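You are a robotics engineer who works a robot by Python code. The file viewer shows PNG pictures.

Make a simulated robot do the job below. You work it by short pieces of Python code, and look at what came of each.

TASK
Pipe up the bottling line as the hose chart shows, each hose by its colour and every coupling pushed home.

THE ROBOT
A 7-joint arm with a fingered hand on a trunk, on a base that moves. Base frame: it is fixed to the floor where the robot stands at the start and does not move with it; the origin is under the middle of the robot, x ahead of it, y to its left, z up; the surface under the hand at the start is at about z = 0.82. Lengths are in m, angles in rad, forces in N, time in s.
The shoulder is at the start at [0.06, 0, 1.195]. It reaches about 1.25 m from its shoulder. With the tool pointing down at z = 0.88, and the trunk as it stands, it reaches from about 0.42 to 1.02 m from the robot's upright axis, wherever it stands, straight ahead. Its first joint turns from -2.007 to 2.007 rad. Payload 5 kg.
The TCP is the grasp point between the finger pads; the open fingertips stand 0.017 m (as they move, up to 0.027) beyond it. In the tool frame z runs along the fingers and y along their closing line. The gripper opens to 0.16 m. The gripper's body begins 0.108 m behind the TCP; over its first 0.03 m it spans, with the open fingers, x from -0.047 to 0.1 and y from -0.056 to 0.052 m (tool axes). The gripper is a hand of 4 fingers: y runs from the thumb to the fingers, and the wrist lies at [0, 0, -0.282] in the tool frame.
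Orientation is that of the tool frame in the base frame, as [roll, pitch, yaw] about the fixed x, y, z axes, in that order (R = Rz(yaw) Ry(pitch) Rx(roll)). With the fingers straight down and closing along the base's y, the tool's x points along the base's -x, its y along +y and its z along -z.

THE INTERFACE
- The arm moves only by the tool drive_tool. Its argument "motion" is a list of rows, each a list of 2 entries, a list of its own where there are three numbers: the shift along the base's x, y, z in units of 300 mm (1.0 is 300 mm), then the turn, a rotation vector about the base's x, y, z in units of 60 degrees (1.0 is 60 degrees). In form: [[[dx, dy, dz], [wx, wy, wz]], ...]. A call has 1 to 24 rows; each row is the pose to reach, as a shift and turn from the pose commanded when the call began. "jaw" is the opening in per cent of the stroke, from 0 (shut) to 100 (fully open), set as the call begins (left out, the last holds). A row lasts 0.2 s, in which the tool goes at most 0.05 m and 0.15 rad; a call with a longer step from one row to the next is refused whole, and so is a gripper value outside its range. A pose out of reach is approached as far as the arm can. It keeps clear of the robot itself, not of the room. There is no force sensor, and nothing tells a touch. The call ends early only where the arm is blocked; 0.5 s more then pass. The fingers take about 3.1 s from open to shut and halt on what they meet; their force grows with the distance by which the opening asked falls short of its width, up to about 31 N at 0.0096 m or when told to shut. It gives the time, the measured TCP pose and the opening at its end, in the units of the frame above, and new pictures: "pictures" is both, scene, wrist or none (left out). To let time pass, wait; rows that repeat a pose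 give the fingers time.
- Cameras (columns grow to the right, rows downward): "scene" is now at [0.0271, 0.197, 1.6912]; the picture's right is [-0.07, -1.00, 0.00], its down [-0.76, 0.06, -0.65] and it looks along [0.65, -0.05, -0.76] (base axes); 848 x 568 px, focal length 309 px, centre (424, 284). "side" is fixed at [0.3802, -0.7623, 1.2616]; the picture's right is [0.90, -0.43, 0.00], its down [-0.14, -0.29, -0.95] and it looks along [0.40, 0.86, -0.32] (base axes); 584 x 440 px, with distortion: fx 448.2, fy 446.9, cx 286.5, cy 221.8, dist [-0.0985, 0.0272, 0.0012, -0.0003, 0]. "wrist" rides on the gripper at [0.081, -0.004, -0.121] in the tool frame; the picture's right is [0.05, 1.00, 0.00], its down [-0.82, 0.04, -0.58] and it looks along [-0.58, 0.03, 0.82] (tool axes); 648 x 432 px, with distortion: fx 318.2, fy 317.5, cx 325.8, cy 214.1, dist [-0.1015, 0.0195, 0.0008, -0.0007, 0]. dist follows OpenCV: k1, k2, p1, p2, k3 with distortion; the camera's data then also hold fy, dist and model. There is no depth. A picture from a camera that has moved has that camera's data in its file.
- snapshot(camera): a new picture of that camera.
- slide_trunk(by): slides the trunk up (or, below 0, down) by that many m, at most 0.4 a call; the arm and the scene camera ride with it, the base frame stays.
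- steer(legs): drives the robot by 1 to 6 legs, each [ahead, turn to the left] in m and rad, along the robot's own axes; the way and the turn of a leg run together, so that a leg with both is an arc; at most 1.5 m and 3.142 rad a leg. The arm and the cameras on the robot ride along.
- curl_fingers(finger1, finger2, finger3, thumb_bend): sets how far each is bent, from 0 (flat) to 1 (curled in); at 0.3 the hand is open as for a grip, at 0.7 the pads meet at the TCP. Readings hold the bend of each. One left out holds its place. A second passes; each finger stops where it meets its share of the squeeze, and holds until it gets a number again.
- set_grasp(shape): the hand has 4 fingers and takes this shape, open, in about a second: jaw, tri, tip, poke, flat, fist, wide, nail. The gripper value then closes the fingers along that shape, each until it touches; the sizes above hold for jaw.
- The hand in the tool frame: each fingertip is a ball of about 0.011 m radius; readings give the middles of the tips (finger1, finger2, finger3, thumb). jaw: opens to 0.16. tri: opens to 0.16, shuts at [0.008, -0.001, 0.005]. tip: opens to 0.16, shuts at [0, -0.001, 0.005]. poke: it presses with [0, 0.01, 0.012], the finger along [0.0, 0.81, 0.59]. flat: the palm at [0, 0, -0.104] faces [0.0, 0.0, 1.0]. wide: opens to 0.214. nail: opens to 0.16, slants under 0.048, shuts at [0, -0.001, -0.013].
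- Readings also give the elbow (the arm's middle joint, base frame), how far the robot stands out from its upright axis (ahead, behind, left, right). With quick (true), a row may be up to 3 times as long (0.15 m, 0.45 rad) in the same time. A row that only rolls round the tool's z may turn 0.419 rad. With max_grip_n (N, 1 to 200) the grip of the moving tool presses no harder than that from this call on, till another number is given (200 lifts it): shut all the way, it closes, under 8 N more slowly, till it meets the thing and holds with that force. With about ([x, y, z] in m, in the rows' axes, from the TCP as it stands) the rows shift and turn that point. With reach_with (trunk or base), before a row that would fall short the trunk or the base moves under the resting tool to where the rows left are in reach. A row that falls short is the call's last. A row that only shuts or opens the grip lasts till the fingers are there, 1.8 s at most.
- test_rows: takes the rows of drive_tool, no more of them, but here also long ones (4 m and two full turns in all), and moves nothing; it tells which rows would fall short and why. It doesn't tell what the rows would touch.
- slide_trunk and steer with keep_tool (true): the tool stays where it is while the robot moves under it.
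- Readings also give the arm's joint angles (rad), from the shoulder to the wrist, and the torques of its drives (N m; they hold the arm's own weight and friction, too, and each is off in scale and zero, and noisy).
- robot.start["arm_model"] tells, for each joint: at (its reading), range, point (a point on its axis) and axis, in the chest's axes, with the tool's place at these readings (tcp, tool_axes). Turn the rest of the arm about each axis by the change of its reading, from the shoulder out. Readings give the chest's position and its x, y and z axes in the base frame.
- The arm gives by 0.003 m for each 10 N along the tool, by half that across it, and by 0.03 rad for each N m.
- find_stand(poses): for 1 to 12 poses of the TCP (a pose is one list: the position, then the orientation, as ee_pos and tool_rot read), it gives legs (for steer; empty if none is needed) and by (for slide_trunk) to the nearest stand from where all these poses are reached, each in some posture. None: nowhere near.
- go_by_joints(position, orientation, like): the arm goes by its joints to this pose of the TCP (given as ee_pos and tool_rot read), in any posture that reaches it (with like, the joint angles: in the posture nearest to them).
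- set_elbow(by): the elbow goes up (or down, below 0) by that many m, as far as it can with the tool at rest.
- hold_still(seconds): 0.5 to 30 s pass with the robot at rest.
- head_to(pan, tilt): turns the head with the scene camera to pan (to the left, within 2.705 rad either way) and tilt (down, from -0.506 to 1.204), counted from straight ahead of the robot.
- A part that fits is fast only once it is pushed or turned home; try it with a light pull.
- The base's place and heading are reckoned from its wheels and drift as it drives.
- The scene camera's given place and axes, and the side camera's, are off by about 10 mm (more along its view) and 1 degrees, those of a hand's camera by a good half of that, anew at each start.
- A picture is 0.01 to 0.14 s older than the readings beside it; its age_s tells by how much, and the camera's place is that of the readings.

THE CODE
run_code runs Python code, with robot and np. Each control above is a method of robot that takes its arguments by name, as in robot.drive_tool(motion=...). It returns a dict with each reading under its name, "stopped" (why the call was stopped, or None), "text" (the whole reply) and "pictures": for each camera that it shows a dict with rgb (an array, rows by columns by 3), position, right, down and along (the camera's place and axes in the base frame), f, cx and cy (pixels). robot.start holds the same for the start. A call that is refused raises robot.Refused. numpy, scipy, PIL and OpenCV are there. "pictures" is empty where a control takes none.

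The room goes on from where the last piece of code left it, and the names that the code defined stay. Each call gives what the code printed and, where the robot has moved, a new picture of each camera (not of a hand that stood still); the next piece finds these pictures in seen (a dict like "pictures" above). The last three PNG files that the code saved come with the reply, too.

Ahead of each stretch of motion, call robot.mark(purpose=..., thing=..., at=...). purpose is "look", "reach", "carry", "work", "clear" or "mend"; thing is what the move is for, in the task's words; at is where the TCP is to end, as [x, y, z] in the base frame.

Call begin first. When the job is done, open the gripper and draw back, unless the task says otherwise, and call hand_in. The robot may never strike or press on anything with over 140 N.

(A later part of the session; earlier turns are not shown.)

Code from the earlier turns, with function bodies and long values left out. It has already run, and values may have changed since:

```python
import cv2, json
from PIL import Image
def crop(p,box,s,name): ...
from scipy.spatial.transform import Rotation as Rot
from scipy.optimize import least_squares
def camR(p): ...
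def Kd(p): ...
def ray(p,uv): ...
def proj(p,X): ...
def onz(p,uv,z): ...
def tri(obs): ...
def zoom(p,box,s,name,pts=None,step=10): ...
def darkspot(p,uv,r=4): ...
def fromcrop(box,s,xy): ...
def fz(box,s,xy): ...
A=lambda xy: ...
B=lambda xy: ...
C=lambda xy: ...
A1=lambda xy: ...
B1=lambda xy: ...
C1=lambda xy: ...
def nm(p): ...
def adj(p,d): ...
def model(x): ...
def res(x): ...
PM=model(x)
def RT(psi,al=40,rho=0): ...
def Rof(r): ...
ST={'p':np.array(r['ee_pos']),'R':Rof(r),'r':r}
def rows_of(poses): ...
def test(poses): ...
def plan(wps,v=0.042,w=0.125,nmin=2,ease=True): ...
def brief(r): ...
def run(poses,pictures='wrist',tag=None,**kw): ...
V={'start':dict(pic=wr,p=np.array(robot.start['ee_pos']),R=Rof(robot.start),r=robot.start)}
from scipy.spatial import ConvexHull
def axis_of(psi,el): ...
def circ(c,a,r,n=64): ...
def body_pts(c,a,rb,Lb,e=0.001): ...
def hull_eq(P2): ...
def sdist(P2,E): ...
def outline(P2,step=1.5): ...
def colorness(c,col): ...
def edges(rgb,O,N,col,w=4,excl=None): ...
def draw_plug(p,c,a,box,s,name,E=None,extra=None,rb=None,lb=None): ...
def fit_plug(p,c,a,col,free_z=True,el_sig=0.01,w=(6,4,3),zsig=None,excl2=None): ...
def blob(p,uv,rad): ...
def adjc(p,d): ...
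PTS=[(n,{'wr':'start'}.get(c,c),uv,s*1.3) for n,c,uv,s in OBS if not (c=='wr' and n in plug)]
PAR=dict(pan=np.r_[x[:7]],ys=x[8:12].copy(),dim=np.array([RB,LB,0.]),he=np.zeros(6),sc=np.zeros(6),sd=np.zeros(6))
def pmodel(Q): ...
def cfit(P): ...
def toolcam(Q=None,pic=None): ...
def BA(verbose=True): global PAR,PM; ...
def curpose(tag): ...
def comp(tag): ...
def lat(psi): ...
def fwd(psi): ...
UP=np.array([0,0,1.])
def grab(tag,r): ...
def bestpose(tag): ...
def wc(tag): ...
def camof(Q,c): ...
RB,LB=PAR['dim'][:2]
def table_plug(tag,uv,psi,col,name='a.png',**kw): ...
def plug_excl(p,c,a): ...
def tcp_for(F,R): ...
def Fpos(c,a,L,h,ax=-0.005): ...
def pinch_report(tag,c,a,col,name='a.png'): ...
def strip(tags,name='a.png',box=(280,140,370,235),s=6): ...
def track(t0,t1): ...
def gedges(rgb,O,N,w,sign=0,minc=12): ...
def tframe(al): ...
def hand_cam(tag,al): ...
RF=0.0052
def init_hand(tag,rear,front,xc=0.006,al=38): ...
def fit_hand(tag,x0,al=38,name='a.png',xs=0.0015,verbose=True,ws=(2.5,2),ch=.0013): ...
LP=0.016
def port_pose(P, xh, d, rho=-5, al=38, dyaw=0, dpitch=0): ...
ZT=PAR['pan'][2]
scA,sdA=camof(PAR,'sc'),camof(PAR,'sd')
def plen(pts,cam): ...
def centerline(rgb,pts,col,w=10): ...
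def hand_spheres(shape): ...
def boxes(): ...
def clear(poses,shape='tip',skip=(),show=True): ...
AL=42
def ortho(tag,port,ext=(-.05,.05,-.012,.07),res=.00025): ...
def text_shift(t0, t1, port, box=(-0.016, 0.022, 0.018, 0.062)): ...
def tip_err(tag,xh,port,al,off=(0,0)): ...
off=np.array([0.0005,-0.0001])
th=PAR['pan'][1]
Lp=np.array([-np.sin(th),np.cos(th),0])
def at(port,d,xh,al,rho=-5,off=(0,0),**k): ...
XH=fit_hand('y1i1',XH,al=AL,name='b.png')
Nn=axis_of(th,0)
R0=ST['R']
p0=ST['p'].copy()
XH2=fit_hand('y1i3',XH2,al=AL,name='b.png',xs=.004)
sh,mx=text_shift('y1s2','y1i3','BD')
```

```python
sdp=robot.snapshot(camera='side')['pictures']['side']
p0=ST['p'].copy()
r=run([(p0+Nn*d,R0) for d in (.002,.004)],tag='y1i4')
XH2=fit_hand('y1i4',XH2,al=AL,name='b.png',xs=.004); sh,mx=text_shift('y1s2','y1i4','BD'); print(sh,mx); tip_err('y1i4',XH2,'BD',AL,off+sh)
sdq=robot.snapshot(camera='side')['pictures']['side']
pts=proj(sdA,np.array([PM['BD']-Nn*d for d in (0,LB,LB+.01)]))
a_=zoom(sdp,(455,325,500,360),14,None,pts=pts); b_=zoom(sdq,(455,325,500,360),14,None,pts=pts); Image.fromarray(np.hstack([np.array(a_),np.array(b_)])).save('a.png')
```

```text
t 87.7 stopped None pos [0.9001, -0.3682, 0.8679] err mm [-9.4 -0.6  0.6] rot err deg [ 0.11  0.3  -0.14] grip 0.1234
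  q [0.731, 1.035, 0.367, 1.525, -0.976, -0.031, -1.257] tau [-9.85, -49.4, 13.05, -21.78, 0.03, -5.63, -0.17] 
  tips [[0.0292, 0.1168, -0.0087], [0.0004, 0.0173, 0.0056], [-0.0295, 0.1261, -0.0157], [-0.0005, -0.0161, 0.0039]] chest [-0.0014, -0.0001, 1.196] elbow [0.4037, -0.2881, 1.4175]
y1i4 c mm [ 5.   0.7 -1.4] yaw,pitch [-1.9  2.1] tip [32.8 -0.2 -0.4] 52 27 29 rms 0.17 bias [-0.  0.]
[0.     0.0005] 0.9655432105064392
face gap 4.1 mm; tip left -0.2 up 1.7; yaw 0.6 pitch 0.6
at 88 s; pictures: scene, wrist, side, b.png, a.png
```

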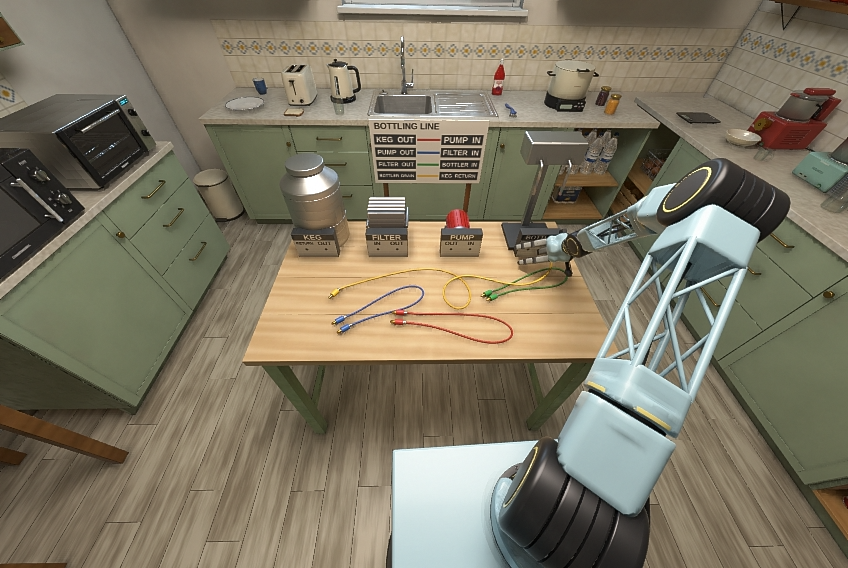

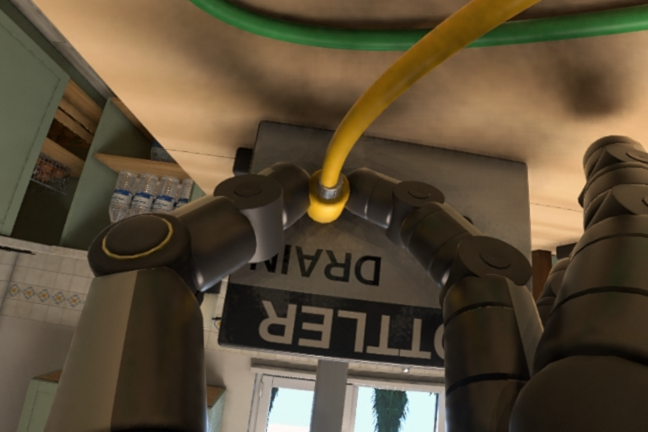

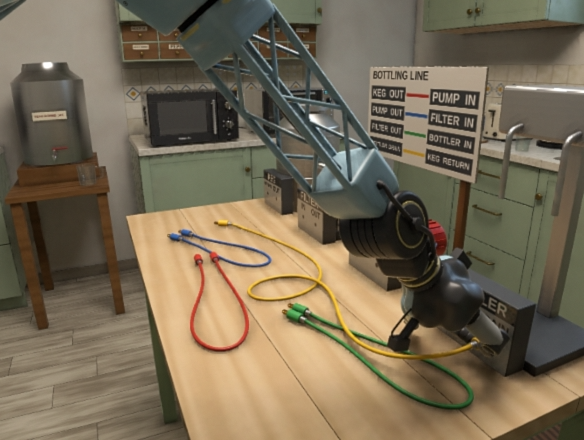

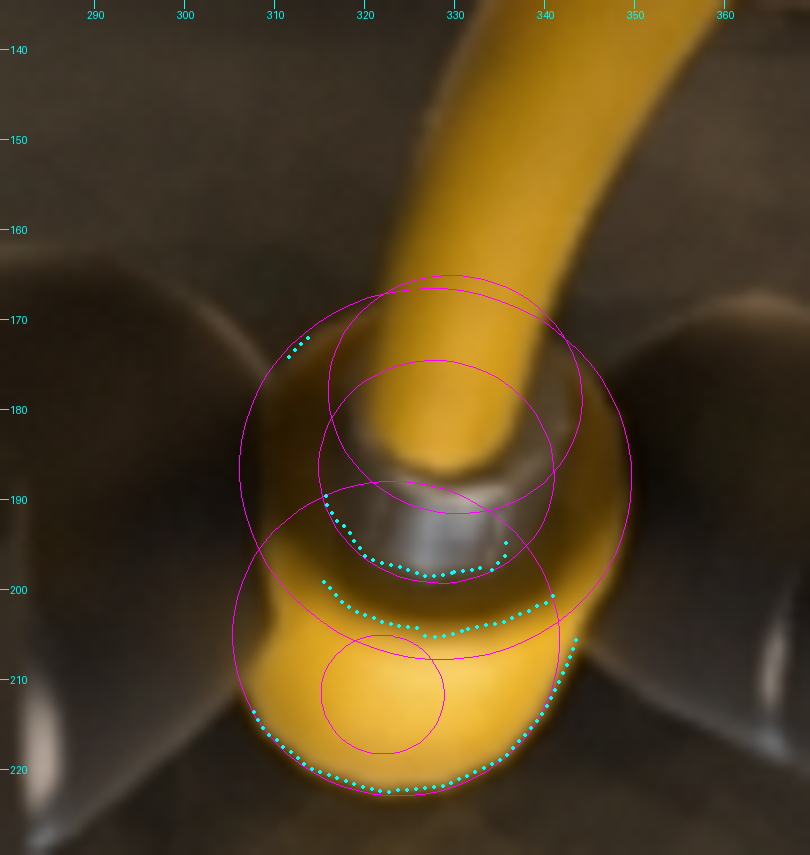

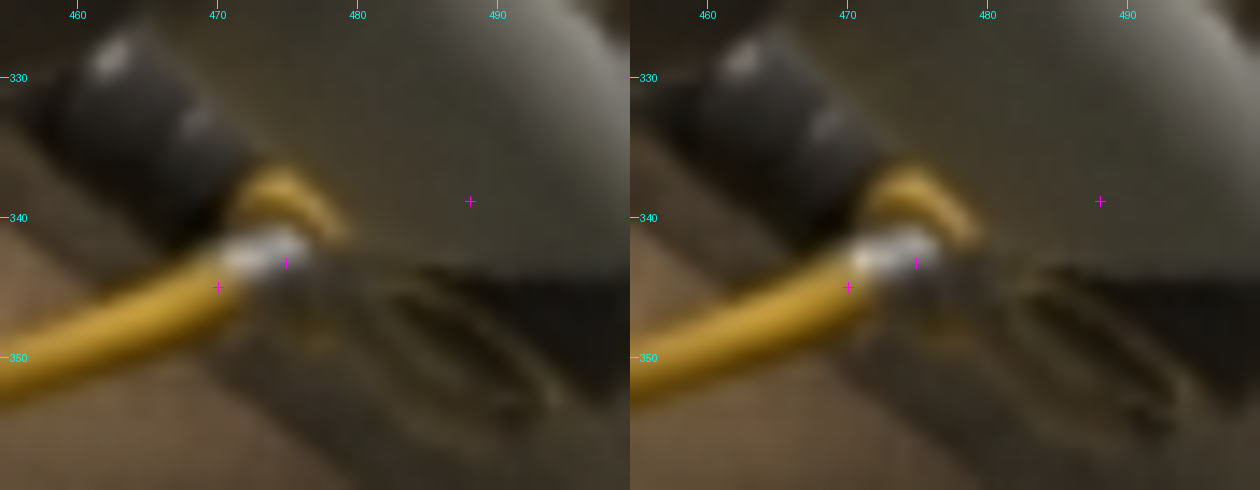

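```python
def release(al_out=None,back=0.06,jaw=21,tag=None,unload=None):
    pm=np.array(ST['r']['ee_pos']); R0=ST['R']; p0=ST['p']+Nn*((pm-ST['p'])@Nn if unload is None else -unload)
    d=-R0[:,2]*0.6+UP*0.5; d/=np.linalg.norm(d)
    robot.mark(purpose="clear",thing="coupling",at=list(map(float,p0+d*back)))
    run([(p0,R0)],pictures=None)
    return run([(p0,R0),(p0,R0),(p0+d*.006,R0),(p0+d*.025,R0),(p0+d*back,R0)],jaw=jaw,tag=tag)
r=release(tag='y1r',back=0.07)
sdq=robot.snapshot(camera='side')['pictures']['side']
draw_plug(dict(sdA,rgb=sdq['rgb']),PM['BD']-Nn*LB/2,Nn,(455,320,505,360),16,'a.png')
cp=wc('y1r'); u,v=proj(cp,PM['BD']).astype(int); draw_plug(cp,PM['BD']-Nn*LB/2,Nn,(u-50,v-60,u+50,v+30),9,'b.png')
```

```text
t 88.2 stopped None pos [0.8992, -0.3678, 0.8683] err mm [-0.9 -0.6  1. ] rot err deg [ 0.02 -0.17 -0.02] grip 0.1237
  q [0.724, 1.026, 0.347, 1.538, -0.97, -0.056, -1.253] tau [-4.33, -44.88, 7.49, -10.69, 0.3, -1.67, -0.23] 
  tips [[0.0292, 0.1168, -0.0087], [0.0004, 0.0173, 0.0056], [-0.0295, 0.1261, -0.0157], [-0.0001, -0.0181, 0.0037]] chest [0.0002, -0.0006, 1.1962] elbow [0.4072, -0.287, 1.42]
t 90.7 stopped None pos [0.8738, -0.3641, 0.9313] err mm [ 0.2  0.4 -0.7] rot err deg [-0.08 -0.12 -0.15] grip 0.0339
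  q [0.799, 0.913, 0.428, 1.639, -0.988, -0.009, -1.25] tau [-3.35, -42.9, 7.38, -10.67, 0.04, -1.36, -0.27] 
  tips [[0.0306, 0.1241, -0.0148], [0.0005, 0.028, 0.0065], [-0.0301, 0.1244, -0.0153], [0.0003, -0.0287, 0.0045]] chest [0.0005, -0.001, 1.1962] elbow [0.3647, -0.2895, 1.47]
at 91 s; pictures: scene, wrist, side, a.png, b.png
```

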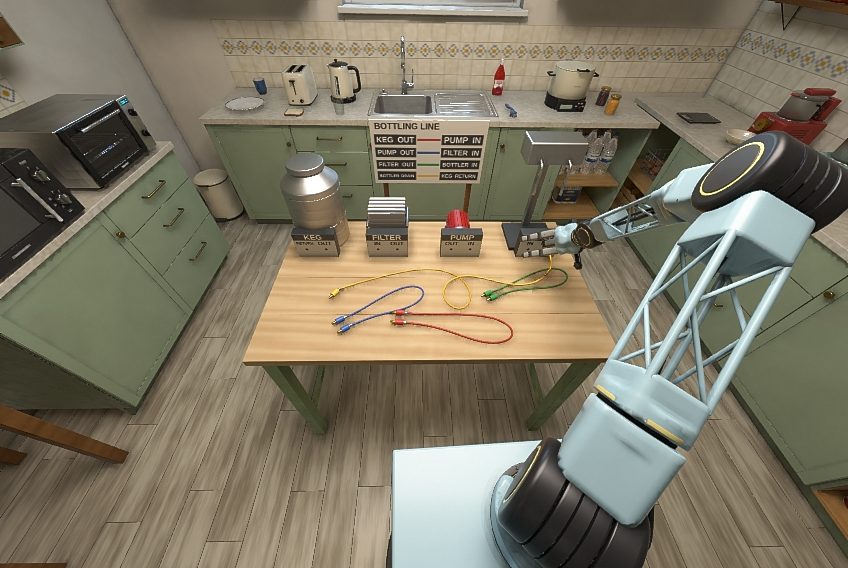

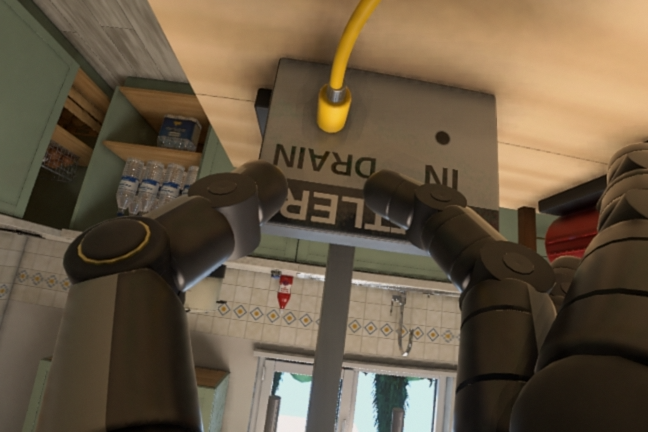

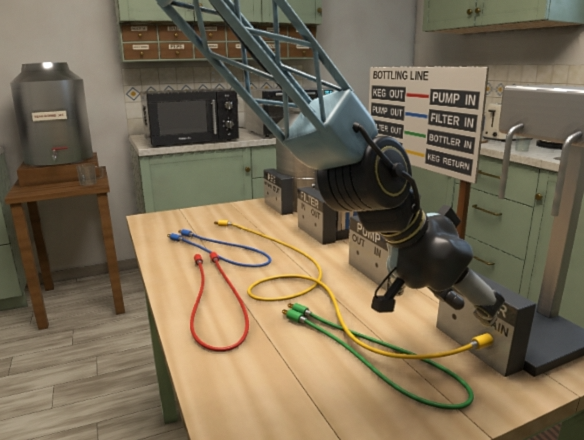

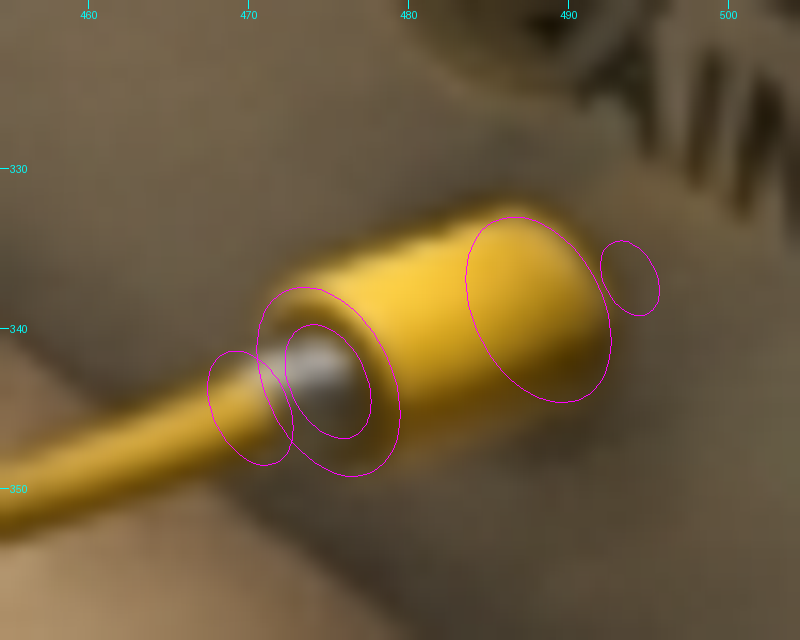

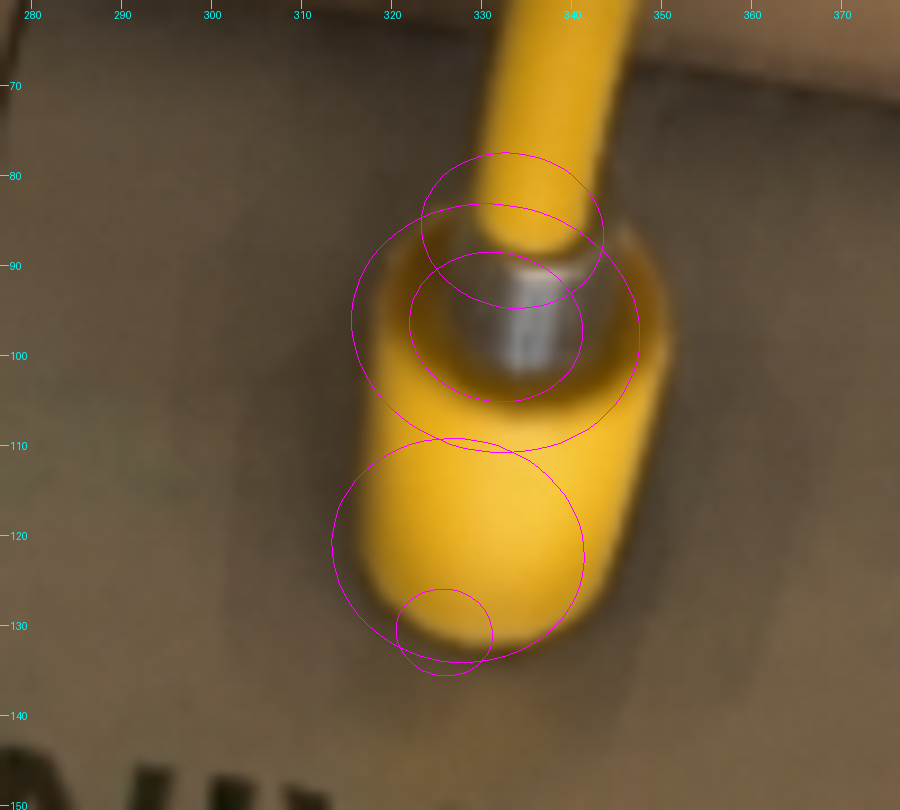

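```python
SC4=seen['scene']; SD4=seen['side']
zoom(SC4,(315,275,385,340),14,'a.png'); zoom(SD4,(160,205,260,255),12,'b.png')
cp=wc('y1r'); c,ax,E=blob(V['y1r']['pic'],(442,138),11); print(c,proj(cp,PM['BI'])); PTS.append(('BI','y1r',c,.3))
```

```text
[442.1984 137.5549] [439.8148 140.0038]
at 91 s; pictures: a.png, b.png
```

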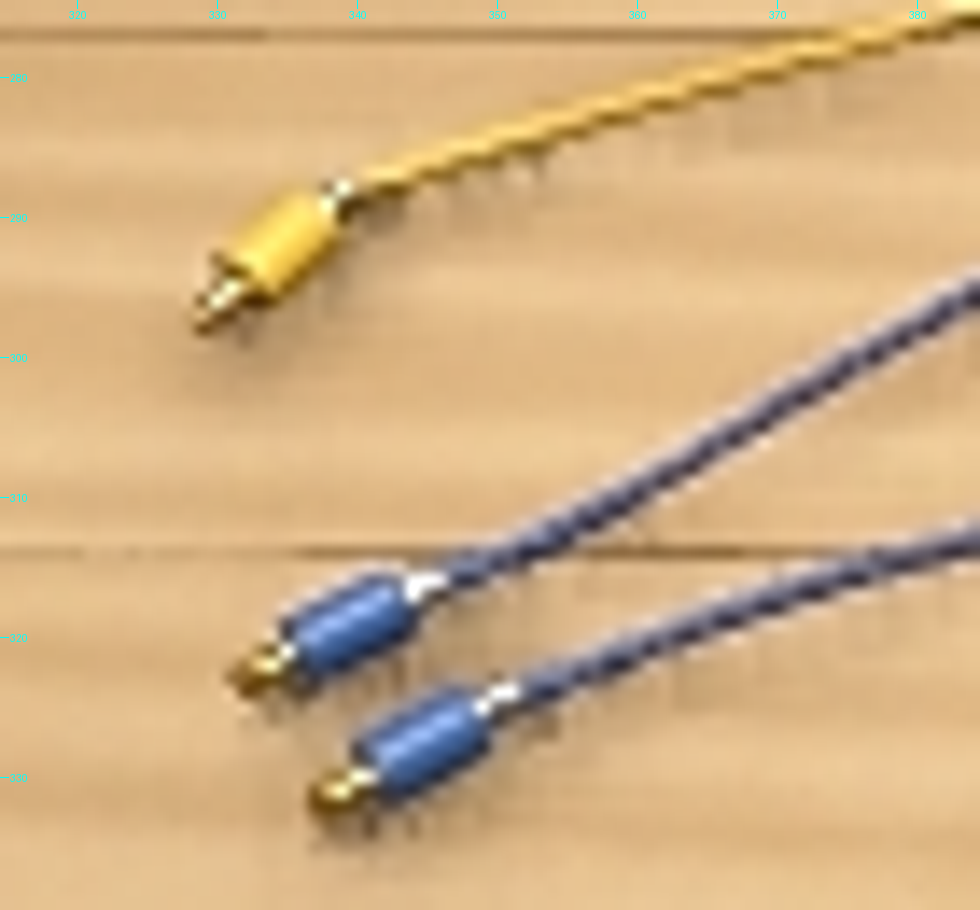

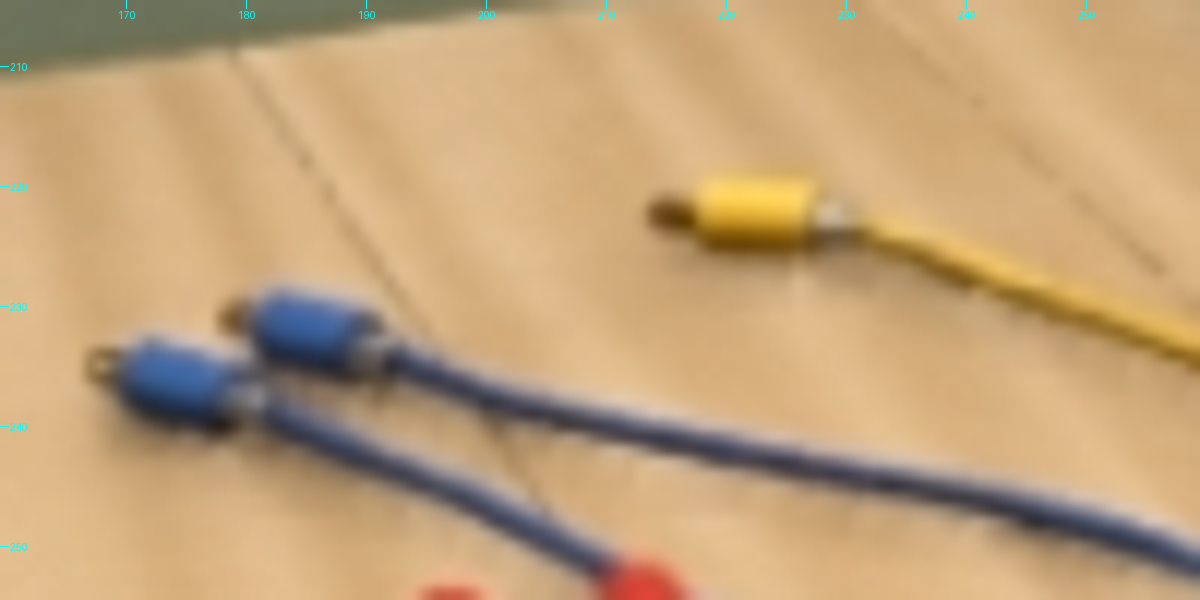

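```python
def scene_plug(ctr,tip,fer,cam=None):
    cam=cam or scA; z=ZT+RB; c=onz(cam,ctr,z); d=onz(cam,tip,z)-onz(cam,fer,z); return c,np.degrees(np.arctan2(d[1],d[0]))
c2,a2=scene_plug((334.3,291.8),(328.6,297.8),(338.7,288.3)); print(c2,a2,tri([(scA,(334.3,291.8)),(sdA,(222.4,222.3))]))
blue=np.array([onz(scA,q,ZT+.004) for q in [(346,315.7),(352,313),(360,308.5),(370,303),(380,297.5)]]); print(blue)
NT=np.array([[.03,.1255,-.0155],[0,.024,-.0107],[-.03,.1255,-.0155],[0,-.027,-.0138]])
def nail_pose(c,a,al,rho,dpsi=0,ax=-0.004,h=0.0135):
    R=RT(a+dpsi,al,rho); mid=R@np.array([0,-.0012,-.0122]); p=c+ax*fwd(a)-mid; p[2]=ZT+h-(R@NT[3])[2]; return p,R
for al,rho in [(20,2),(15,1.5),(10,1.5)]:
    p,R=nail_pose(c2,a2,al,rho); T=NT@R.T+p; print(al,T[0],T[2],T[:,2]-ZT)
test([(ST['p']+[-0.08,0.1,0.08],RT(20,30)),((0.78,0.2,1.0),RT(90,20)),(p+[0,0,0.04],R),(p,R)])
```

```text
[0.7642 0.459  0.8305] 144.81724915729328 (array([0.7627, 0.4587, 0.831 ]), [array([0. , 0.2]), array([ 0.2, -0.2])])
[[0.6594 0.4074 0.8253]
 [0.6697 0.3881 0.8253]
 [0.6877 0.3622 0.8253]
 [0.7103 0.3289 0.8253]
 [0.7335 0.2945 0.8253]]
20 [0.7183 0.3361 0.8315] [0.6726 0.3692 0.852 ] [0.0102 0.0124 0.0307 0.0135]
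15 [0.7188 0.3359 0.8327] [0.6716 0.3696 0.8482] [0.0114 0.0118 0.0269 0.0135]
10 [0.719  0.3358 0.8353] [0.6709 0.3701 0.8457] [0.014  0.0118 0.0244 0.0135]
every row is in reach
fingertips at the last pose, as now bent (base frame): [[0.719, 0.337, 0.835], [0.747, 0.434, 0.817], [0.67, 0.37, 0.845], [0.78, 0.48, 0.817]]
at 91 s; pictures: scene, wrist, side
```

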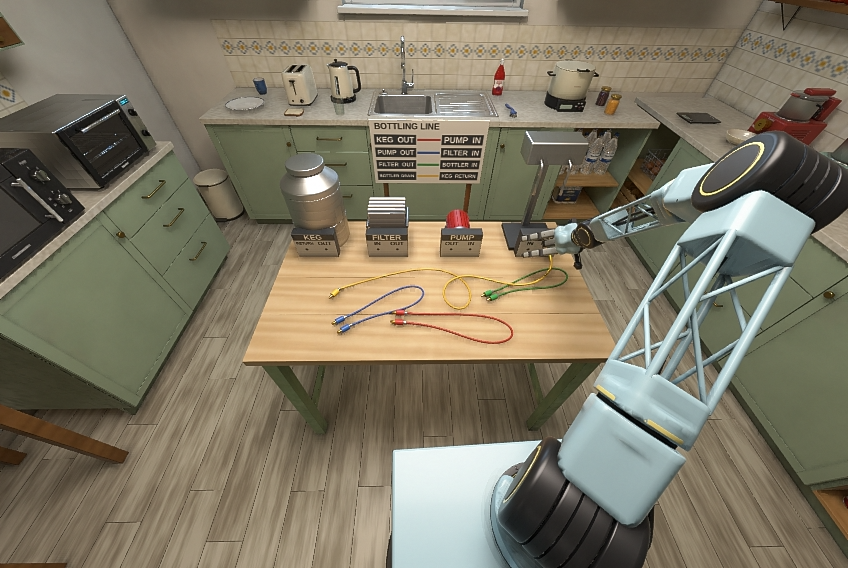

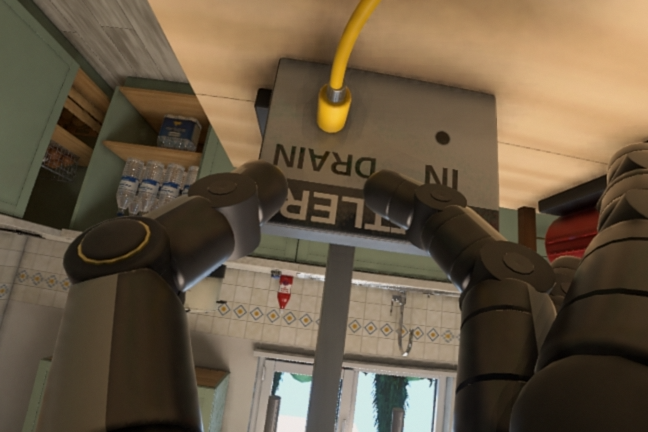

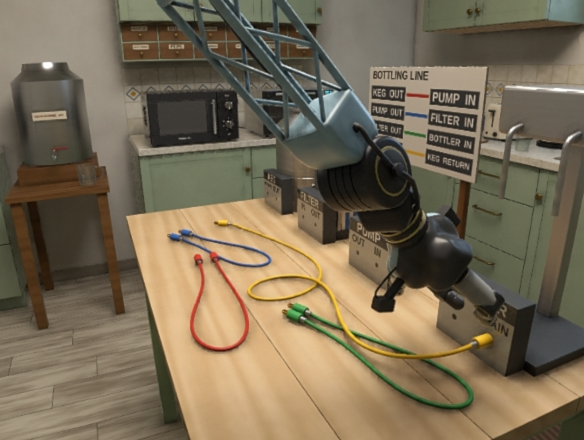

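```python
AL=20; pg,Rg=nail_pose(c2,a2,AL,2.2)
pre=pg+0.05*UP
poses=plan([((0.83,-0.27,0.985),RT(12,36,0)),((0.78,0.10,1.01),RT(75,24,2)),((0.77,0.38,0.94),RT(132,20,2)),(pre,Rg)],v=0.047,w=0.14); print(len(poses)); clear(poses,'nail')
t=robot.test_rows(motion=rows_of(poses[1::2]+[poses[-1],(pg,Rg)]))['text']; print(t[:300])
if t.startswith('every'):
    robot.mark(purpose="reach",thing="yellow hose coupling",at=list(map(float,pre)))
    r=robot.set_grasp(shape='nail')
    r=run(poses,jaw=18,tag='y2pre'); print(r['bend'])
    c2,a2=table_plug('y2pre',proj(wc('y2pre'),c2),a2,'y')
```

```text
22
clear: {}
every row is in reach
fingertips at the last pose, as now bent (base frame): [[0.718, 0.337, 0.831], [0.745, 0.436, 0.818], [0.672, 0.37, 0.852], [0.778, 0.482, 0.818]]
t 97.8 stopped None pos [0.7607, 0.458, 0.8714] err mm [-2.4  0.2 -1.5] rot err deg [ 0.06 -0.03 -0.02] grip 0.0298
  q [-0.501, 1.168, -0.04, 0.979, -2.787, -1.215, -0.63] tau [-4.54, -47.73, -0.08, -12.11, 0.43, -0.55, -0.12] 
  tips [[0.0304, 0.1242, -0.0147], [0.0003, 0.0252, -0.0117], [-0.0295, 0.1236, -0.0132], [0.0001, -0.0274, -0.013]] chest [-0.0014, 0.0003, 1.1944] elbow [0.4805, 0.2288, 1.352]
[0.01, 0.68, 0.02, 0.53]
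[0.7631 0.4582 0.8296] [142.5621  -0.0609] 84 0.23
at 98 s; pictures: scene, wrist, side, a.png
```

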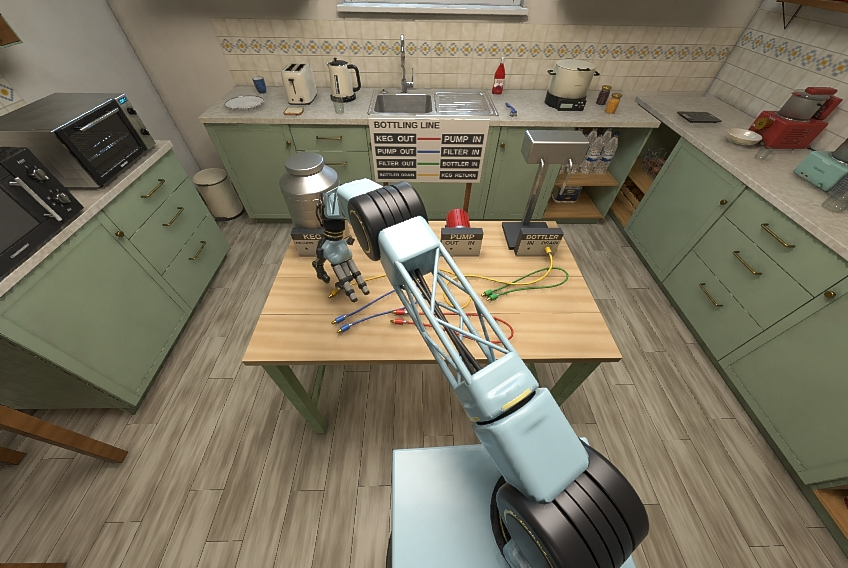

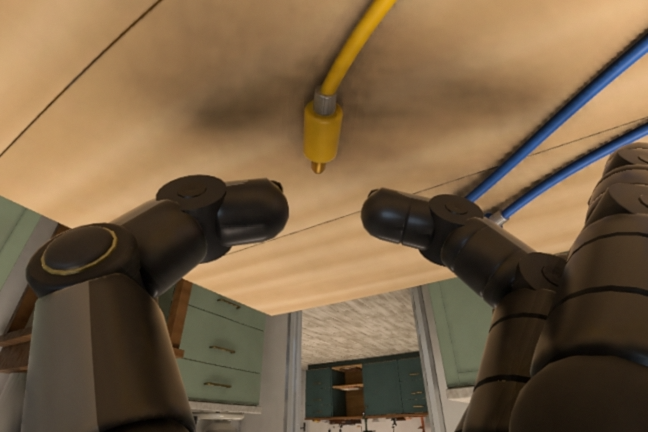

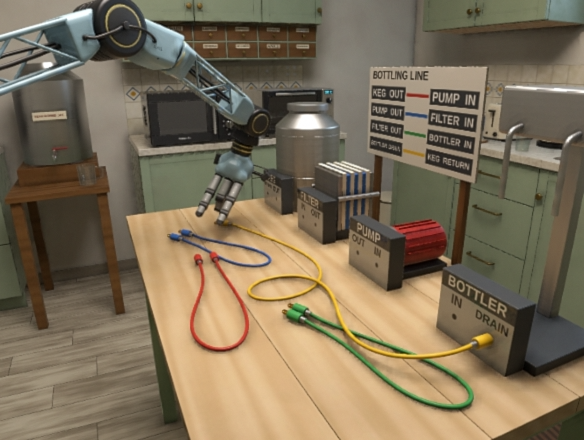

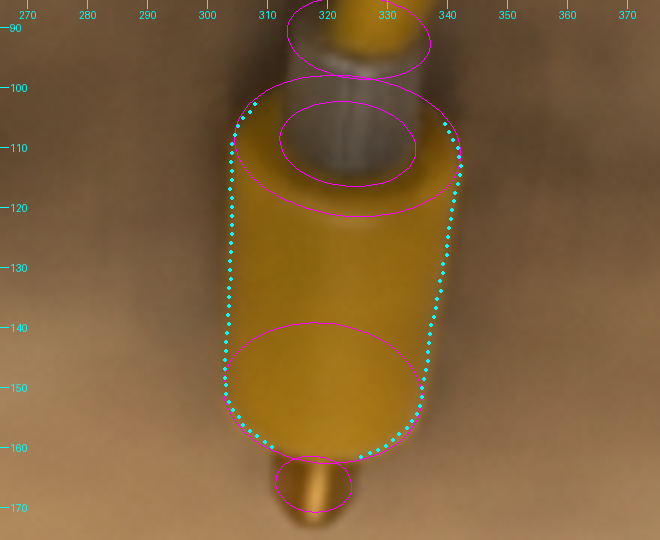

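```python
pg,Rg=nail_pose(c2,a2,AL,2.2,dpsi=1,h=0.0118)
robot.mark(purpose="reach",thing="yellow hose coupling",at=list(map(float,pg)))
r=run([(pg+h*UP,Rg) for h in (.03,.013,.004,0)],tag='y2g'); print(r['bend'])
c2,a2=pinch_report('y2g',c2,a2,'y')
```

```text
t 99.0 stopped None pos [0.7618, 0.4578, 0.8227] err mm [-0.2  0.9  1.5] rot err deg [-0.34  0.06  0.05] grip 0.0298
  q [-0.586, 1.248, -0.237, 0.949, -2.588, -1.218, -0.707] tau [-1.97, -46.79, -2.75, -11.1, 0.07, -0.23, -0.53] 
  tips [[0.0304, 0.126, -0.0158], [0.0003, 0.0252, -0.0117], [-0.0295, 0.1236, -0.0132], [0.0001, -0.0271, -0.0144]] chest [0.0004, 0.0, 1.1933] elbow [0.4714, 0.2605, 1.3157]
[0.0, 0.68, 0.02, 0.53]
[0.7633 0.4588 0.8294] [142.6911  -0.0168] 83 0.39
[[-35.2 126.6   3.4]
 [ -3.8  26.1   5.1]
 [ 22.1 124.3  21.1]
 [ -3.7 -26.3   5.3]] [0.0114 0.0132 0.0292 0.0134]
at 99 s; pictures: scene, wrist, side, a.png
```

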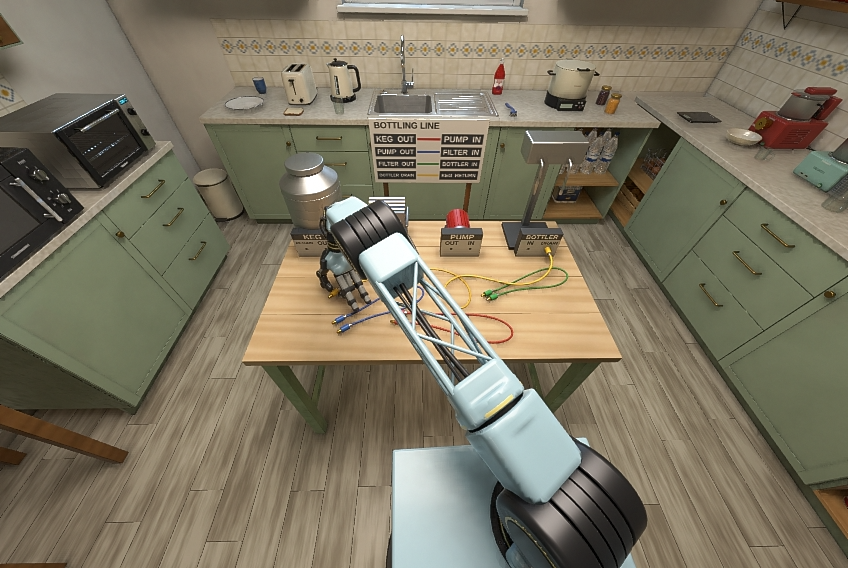

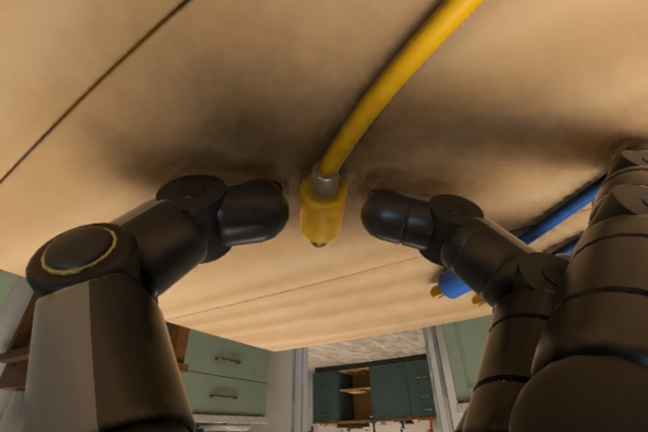

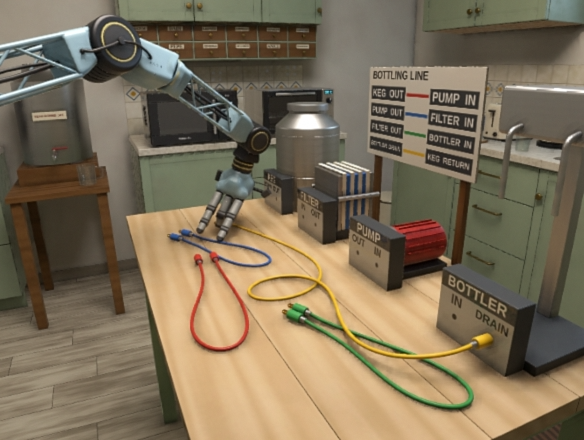

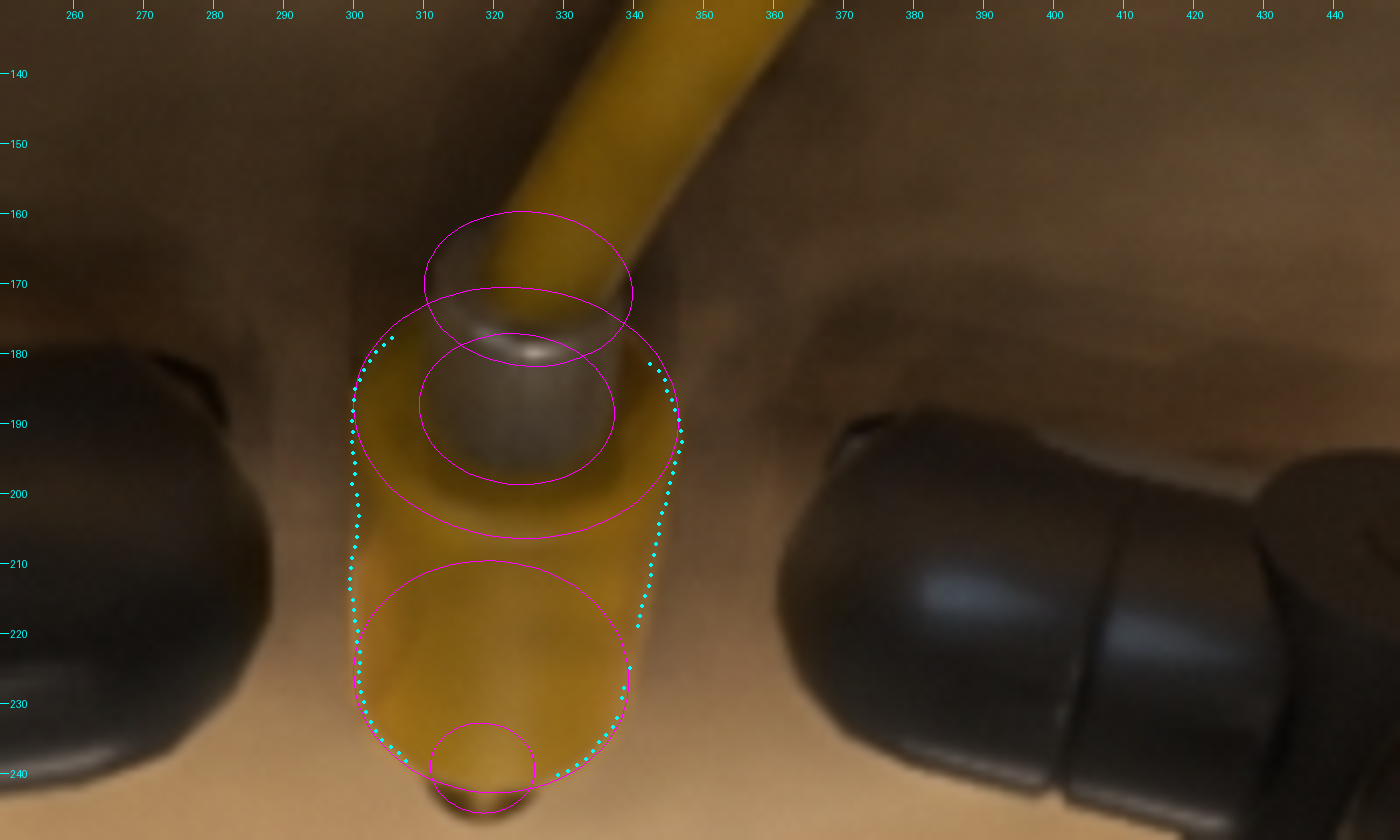

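```python
r=run([(pg,Rg)],jaw=0,tag='y2c'); print(r['bend'])
robot.mark(purpose="carry",thing="yellow hose to KEG RETURN",at=list(map(float,pg+.03*UP)))
r=run([(pg+h*UP,Rg) for h in (0.005,.013,.022,.03)],tag='y2l'); print(r['bend'])
r=robot.curl_fingers(finger1=0,finger3=0); brief(r); grab('y2l2',r)
strip(['y2c','y2l','y2l2'],box=(275,160,370,255),s=5)
```

```text
t 100.7 stopped None pos [0.7627, 0.4567, 0.8215] err mm [ 0.7 -0.2  0.3] rot err deg [-0.71  0.2   0.19] grip 0.0102
  q [-0.586, 1.25, -0.241, 0.944, -2.592, -1.225, -0.703] tau [-4.28, -46.68, -2.28, -11.41, 0.76, -0.2, -0.34] 
  tips [[0.0301, 0.122, -0.012], [-0.0005, 0.0142, -0.012], [-0.0296, 0.1063, 0.0009], [0.0002, -0.0189, -0.0142]] chest [0.0004, -0.0005, 1.1932] elbow [0.4713, 0.2623, 1.3134]
[0.03, 0.73, 0.16, 0.57]
t 102.0 stopped None pos [0.7621, 0.4564, 0.8513] err mm [ 0.1 -0.5  0.1] rot err deg [ 0.31 -0.15  0.16] grip 0.0097
  q [-0.641, 1.216, -0.365, 0.986, -2.466, -1.258, -0.766] tau [-4.26, -48.51, -4.59, -12.57, 0.36, -0.84, -0.16] 
  tips [[0.0294, 0.1011, 0.0031], [-0.0005, 0.0142, -0.012], [-0.0298, 0.1084, -0.0011], [0.0002, -0.0189, -0.0142]] chest [0.0002, 0.0005, 1.1958] elbow [0.4561, 0.2741, 1.3324]
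[0.19, 0.73, 0.15, 0.57]
t 102.9 stopped None pos [0.7622, 0.4564, 0.8509] err mm [ 0.2 -0.5 -0.3] rot err deg [0.21 0.07 0.12] grip 0.1173
  q [-0.641, 1.218, -0.363, 0.984, -2.466, -1.258, -0.766] tau [-4.83, -49.25, -4.73, -12.77, 0.3, -0.76, -0.15] 
  tips [[0.0307, 0.1084, -0.0025], [-0.0005, 0.0142, -0.012], [-0.0302, 0.1129, -0.0057], [0.0002, -0.0189, -0.0142]] chest [0.0002, 0.0007, 1.1958] elbow [0.4561, 0.2741, 1.3324]
at 103 s; pictures: scene, wrist, side, a.png
```

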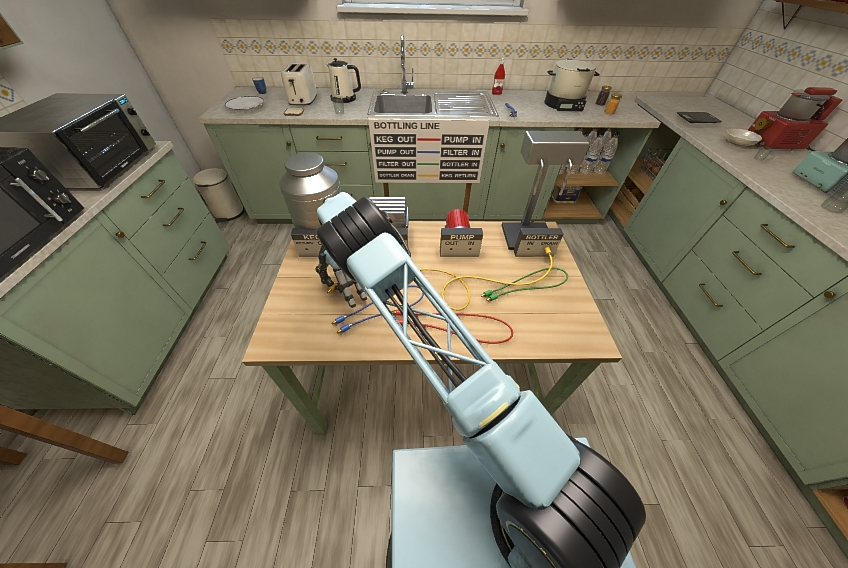

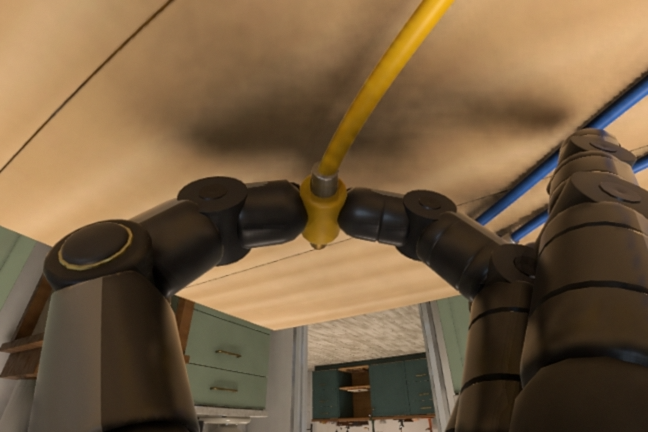

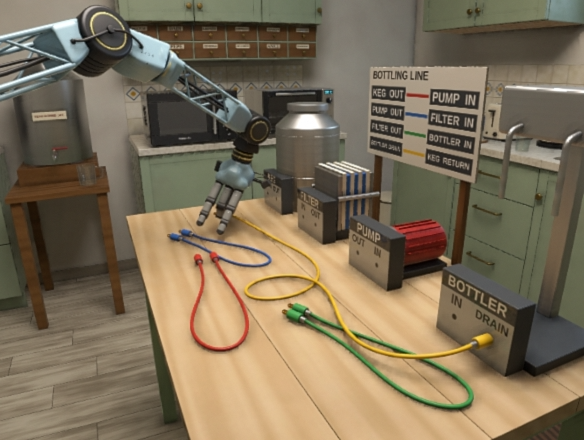

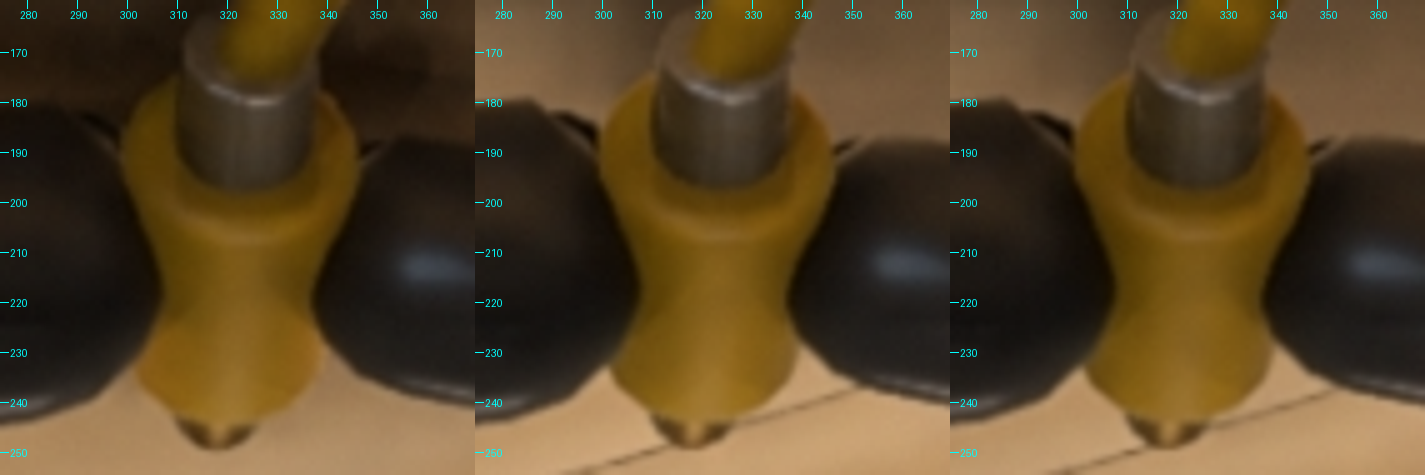

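```python
def fit_hand2(tag,x0,al,name='a.png',xs=0.0015,ws=(3,2),verbose=True,box=(275,160,370,258)):
    p=hand_cam(tag,al); x=np.array(x0,float); tips=np.array(V[tag]['r']['fingertips'])@RT(0,al,0).T
    cen=np.array([tips[1]+[0,.001,0],tips[3]-[0,.002,0]]); tc=proj(p,cen); tr=np.array([.0112,.0142])*318/np.linalg.norm(cen-p['position'],axis=1)
    free=lambda O,m=1.5:(np.linalg.norm(O-tc[0],axis=1)>tr[0]+m)&(np.linalg.norm(O-tc[1],axis=1)>tr[1]+m)
    r3=lambda c,a:circ(c-a*(LB/2),a,RB-.0013)
    def pin(c,a): return np.vstack([circ(c+a*(LB/2+s_),a,r_,32) for s_,r_ in PINP])
    for w in ws:
        c,a=x[:3],axis_of(*x[3:]); Bp=proj(p,body_pts(c,a,RB,LB))
        O,N=outline(Bp,1.0)
        eq=ConvexHull(proj(p,np.vstack([circ(c-a*LB/2,a,0.0056),circ(c-a*(LB/2+.02),a,0.0056)]))).equations
        k=free(O)&((O@eq[:,:2].T+eq[:,2]).max(1)>1.5); E1=gedges(p['rgb'],O[k],N[k],w)
        O,N=outline(proj(p,circ(c-a*LB/2,a,RF)),1.0); k=N[:,1]>0.2; E2=gedges(p['rgb'],O[k],N[k],w,minc=8)
        O,N=outline(proj(p,r3(c,a)),1.0); k=(N[:,1]>0.6)&free(O); E3=gedges(p['rgb'],O[k],N[k],w,sign=1,minc=10)
        O,N=outline(proj(p,pin(c,a)),1.0); k=sdist(Bp,O)>2.0; E4=gedges(p['rgb'],O[k],N[k],min(w,2.),minc=8)
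        def f(x):
            c,a=x[:3],axis_of(*x[3:])
            return np.r_[sdist(proj(p,body_pts(c,a,RB,LB)),E1)/.5,sdist(proj(p,circ(c-a*LB/2,a,RF)),E2)/1.0,sdist(proj(p,r3(c,a)),E3)/2.,sdist(proj(p,pin(c,a)),E4)/1.,(x[0]-x0[0])/xs*3,(x[3:]-x0[3:])/.15]
        S=least_squares(f,x,loss='soft_l1',x_scale=[.001,.001,.001,.02,.02]); x=S.x
    c,a=x[:3],axis_of(*x[3:])
    if verbose: print(tag,'c mm',np.round(c*1e3,1),'yaw,pitch',np.round(np.degrees(x[3:]),1),'tip',np.round((c+a*(LB/2+.013))*1e3,1),len(E1),len(E2),len(E3),len(E4),'rms',round(np.sqrt(np.mean(S.fun[:len(E1)]**2))*.5,2),'pin bias',np.round(sdist(proj(p,pin(c,a)),E4).mean(),1) if len(E4) else None,'pads',np.round(tips[[1,3]][:,[0,2]].mean(0)*1e3,1))
    if name: draw_plug(p,c,a,box,9,name,np.vstack([E1,E2,E3,E4]))
    return x
PINP=[(0,.0039),(.0125,.0039),(.0145,.0032),(.016,.0018)]
x0=init_hand('y2g',(323,188.5),(319.5,242.5),xc=0.0,al=AL); print(x0); fit_hand2('y2g',x0,AL,name='b.png',xs=.003)
x0=init_hand('y2l2',(323,188.5),(320,243.3),xc=0.0,al=AL); XH=fit_hand2('y2l2',x0,AL)
RHO=22
ps,Rs=at('KR',LP+0.028,XH,AL,rho=RHO)
poses=plan([((0.765,0.53,0.875),RT(105,22,3)),((0.81,0.585,0.885),RT(45,22,12)),(ps+np.array([-0.03,0,0.008]),RT(8,21,20)),(ps,Rs)],v=0.025,w=0.125); print(len(poses))
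clear(poses+[at('KR',0,XH,AL,rho=RHO)],'nail'); test(poses[1::2]+[at('KR',-0.01,XH,AL,rho=RHO)])
```

```text
[ 0.     -0.0013  0.0068 -0.0155  0.0092]
y2g c mm [-1.8 -1.1  7.7] yaw,pitch [-0.9  0.8] tip [25.  -1.5  8.1] 157 35 39 17 rms 0.58 pin bias -0.1 pads [-4.7 12.2]
y2l2 c mm [-0.6 -1.3  7.6] yaw,pitch [-1.  3.] tip [26.2 -1.8  9. ] 67 34 28 19 rms 0.43 pin bias -0.5 pads [-4.3 12.4]
22
clear: {'K': (2, 22, (0.0, -0.052, -0.014)), 'keg': (28, 22, (-0.03, 0.096, -0.045)), 'table': (15, 21, (0.0, -0.052, -0.014))}
every row is in reach
fingertips at the last pose, as now bent (base frame): [[0.935, 0.696, 0.892], [0.958, 0.601, 0.874], [0.991, 0.69, 0.913], [0.957, 0.569, 0.863]]
at 103 s; pictures: scene, wrist, side, b.png, a.png
```

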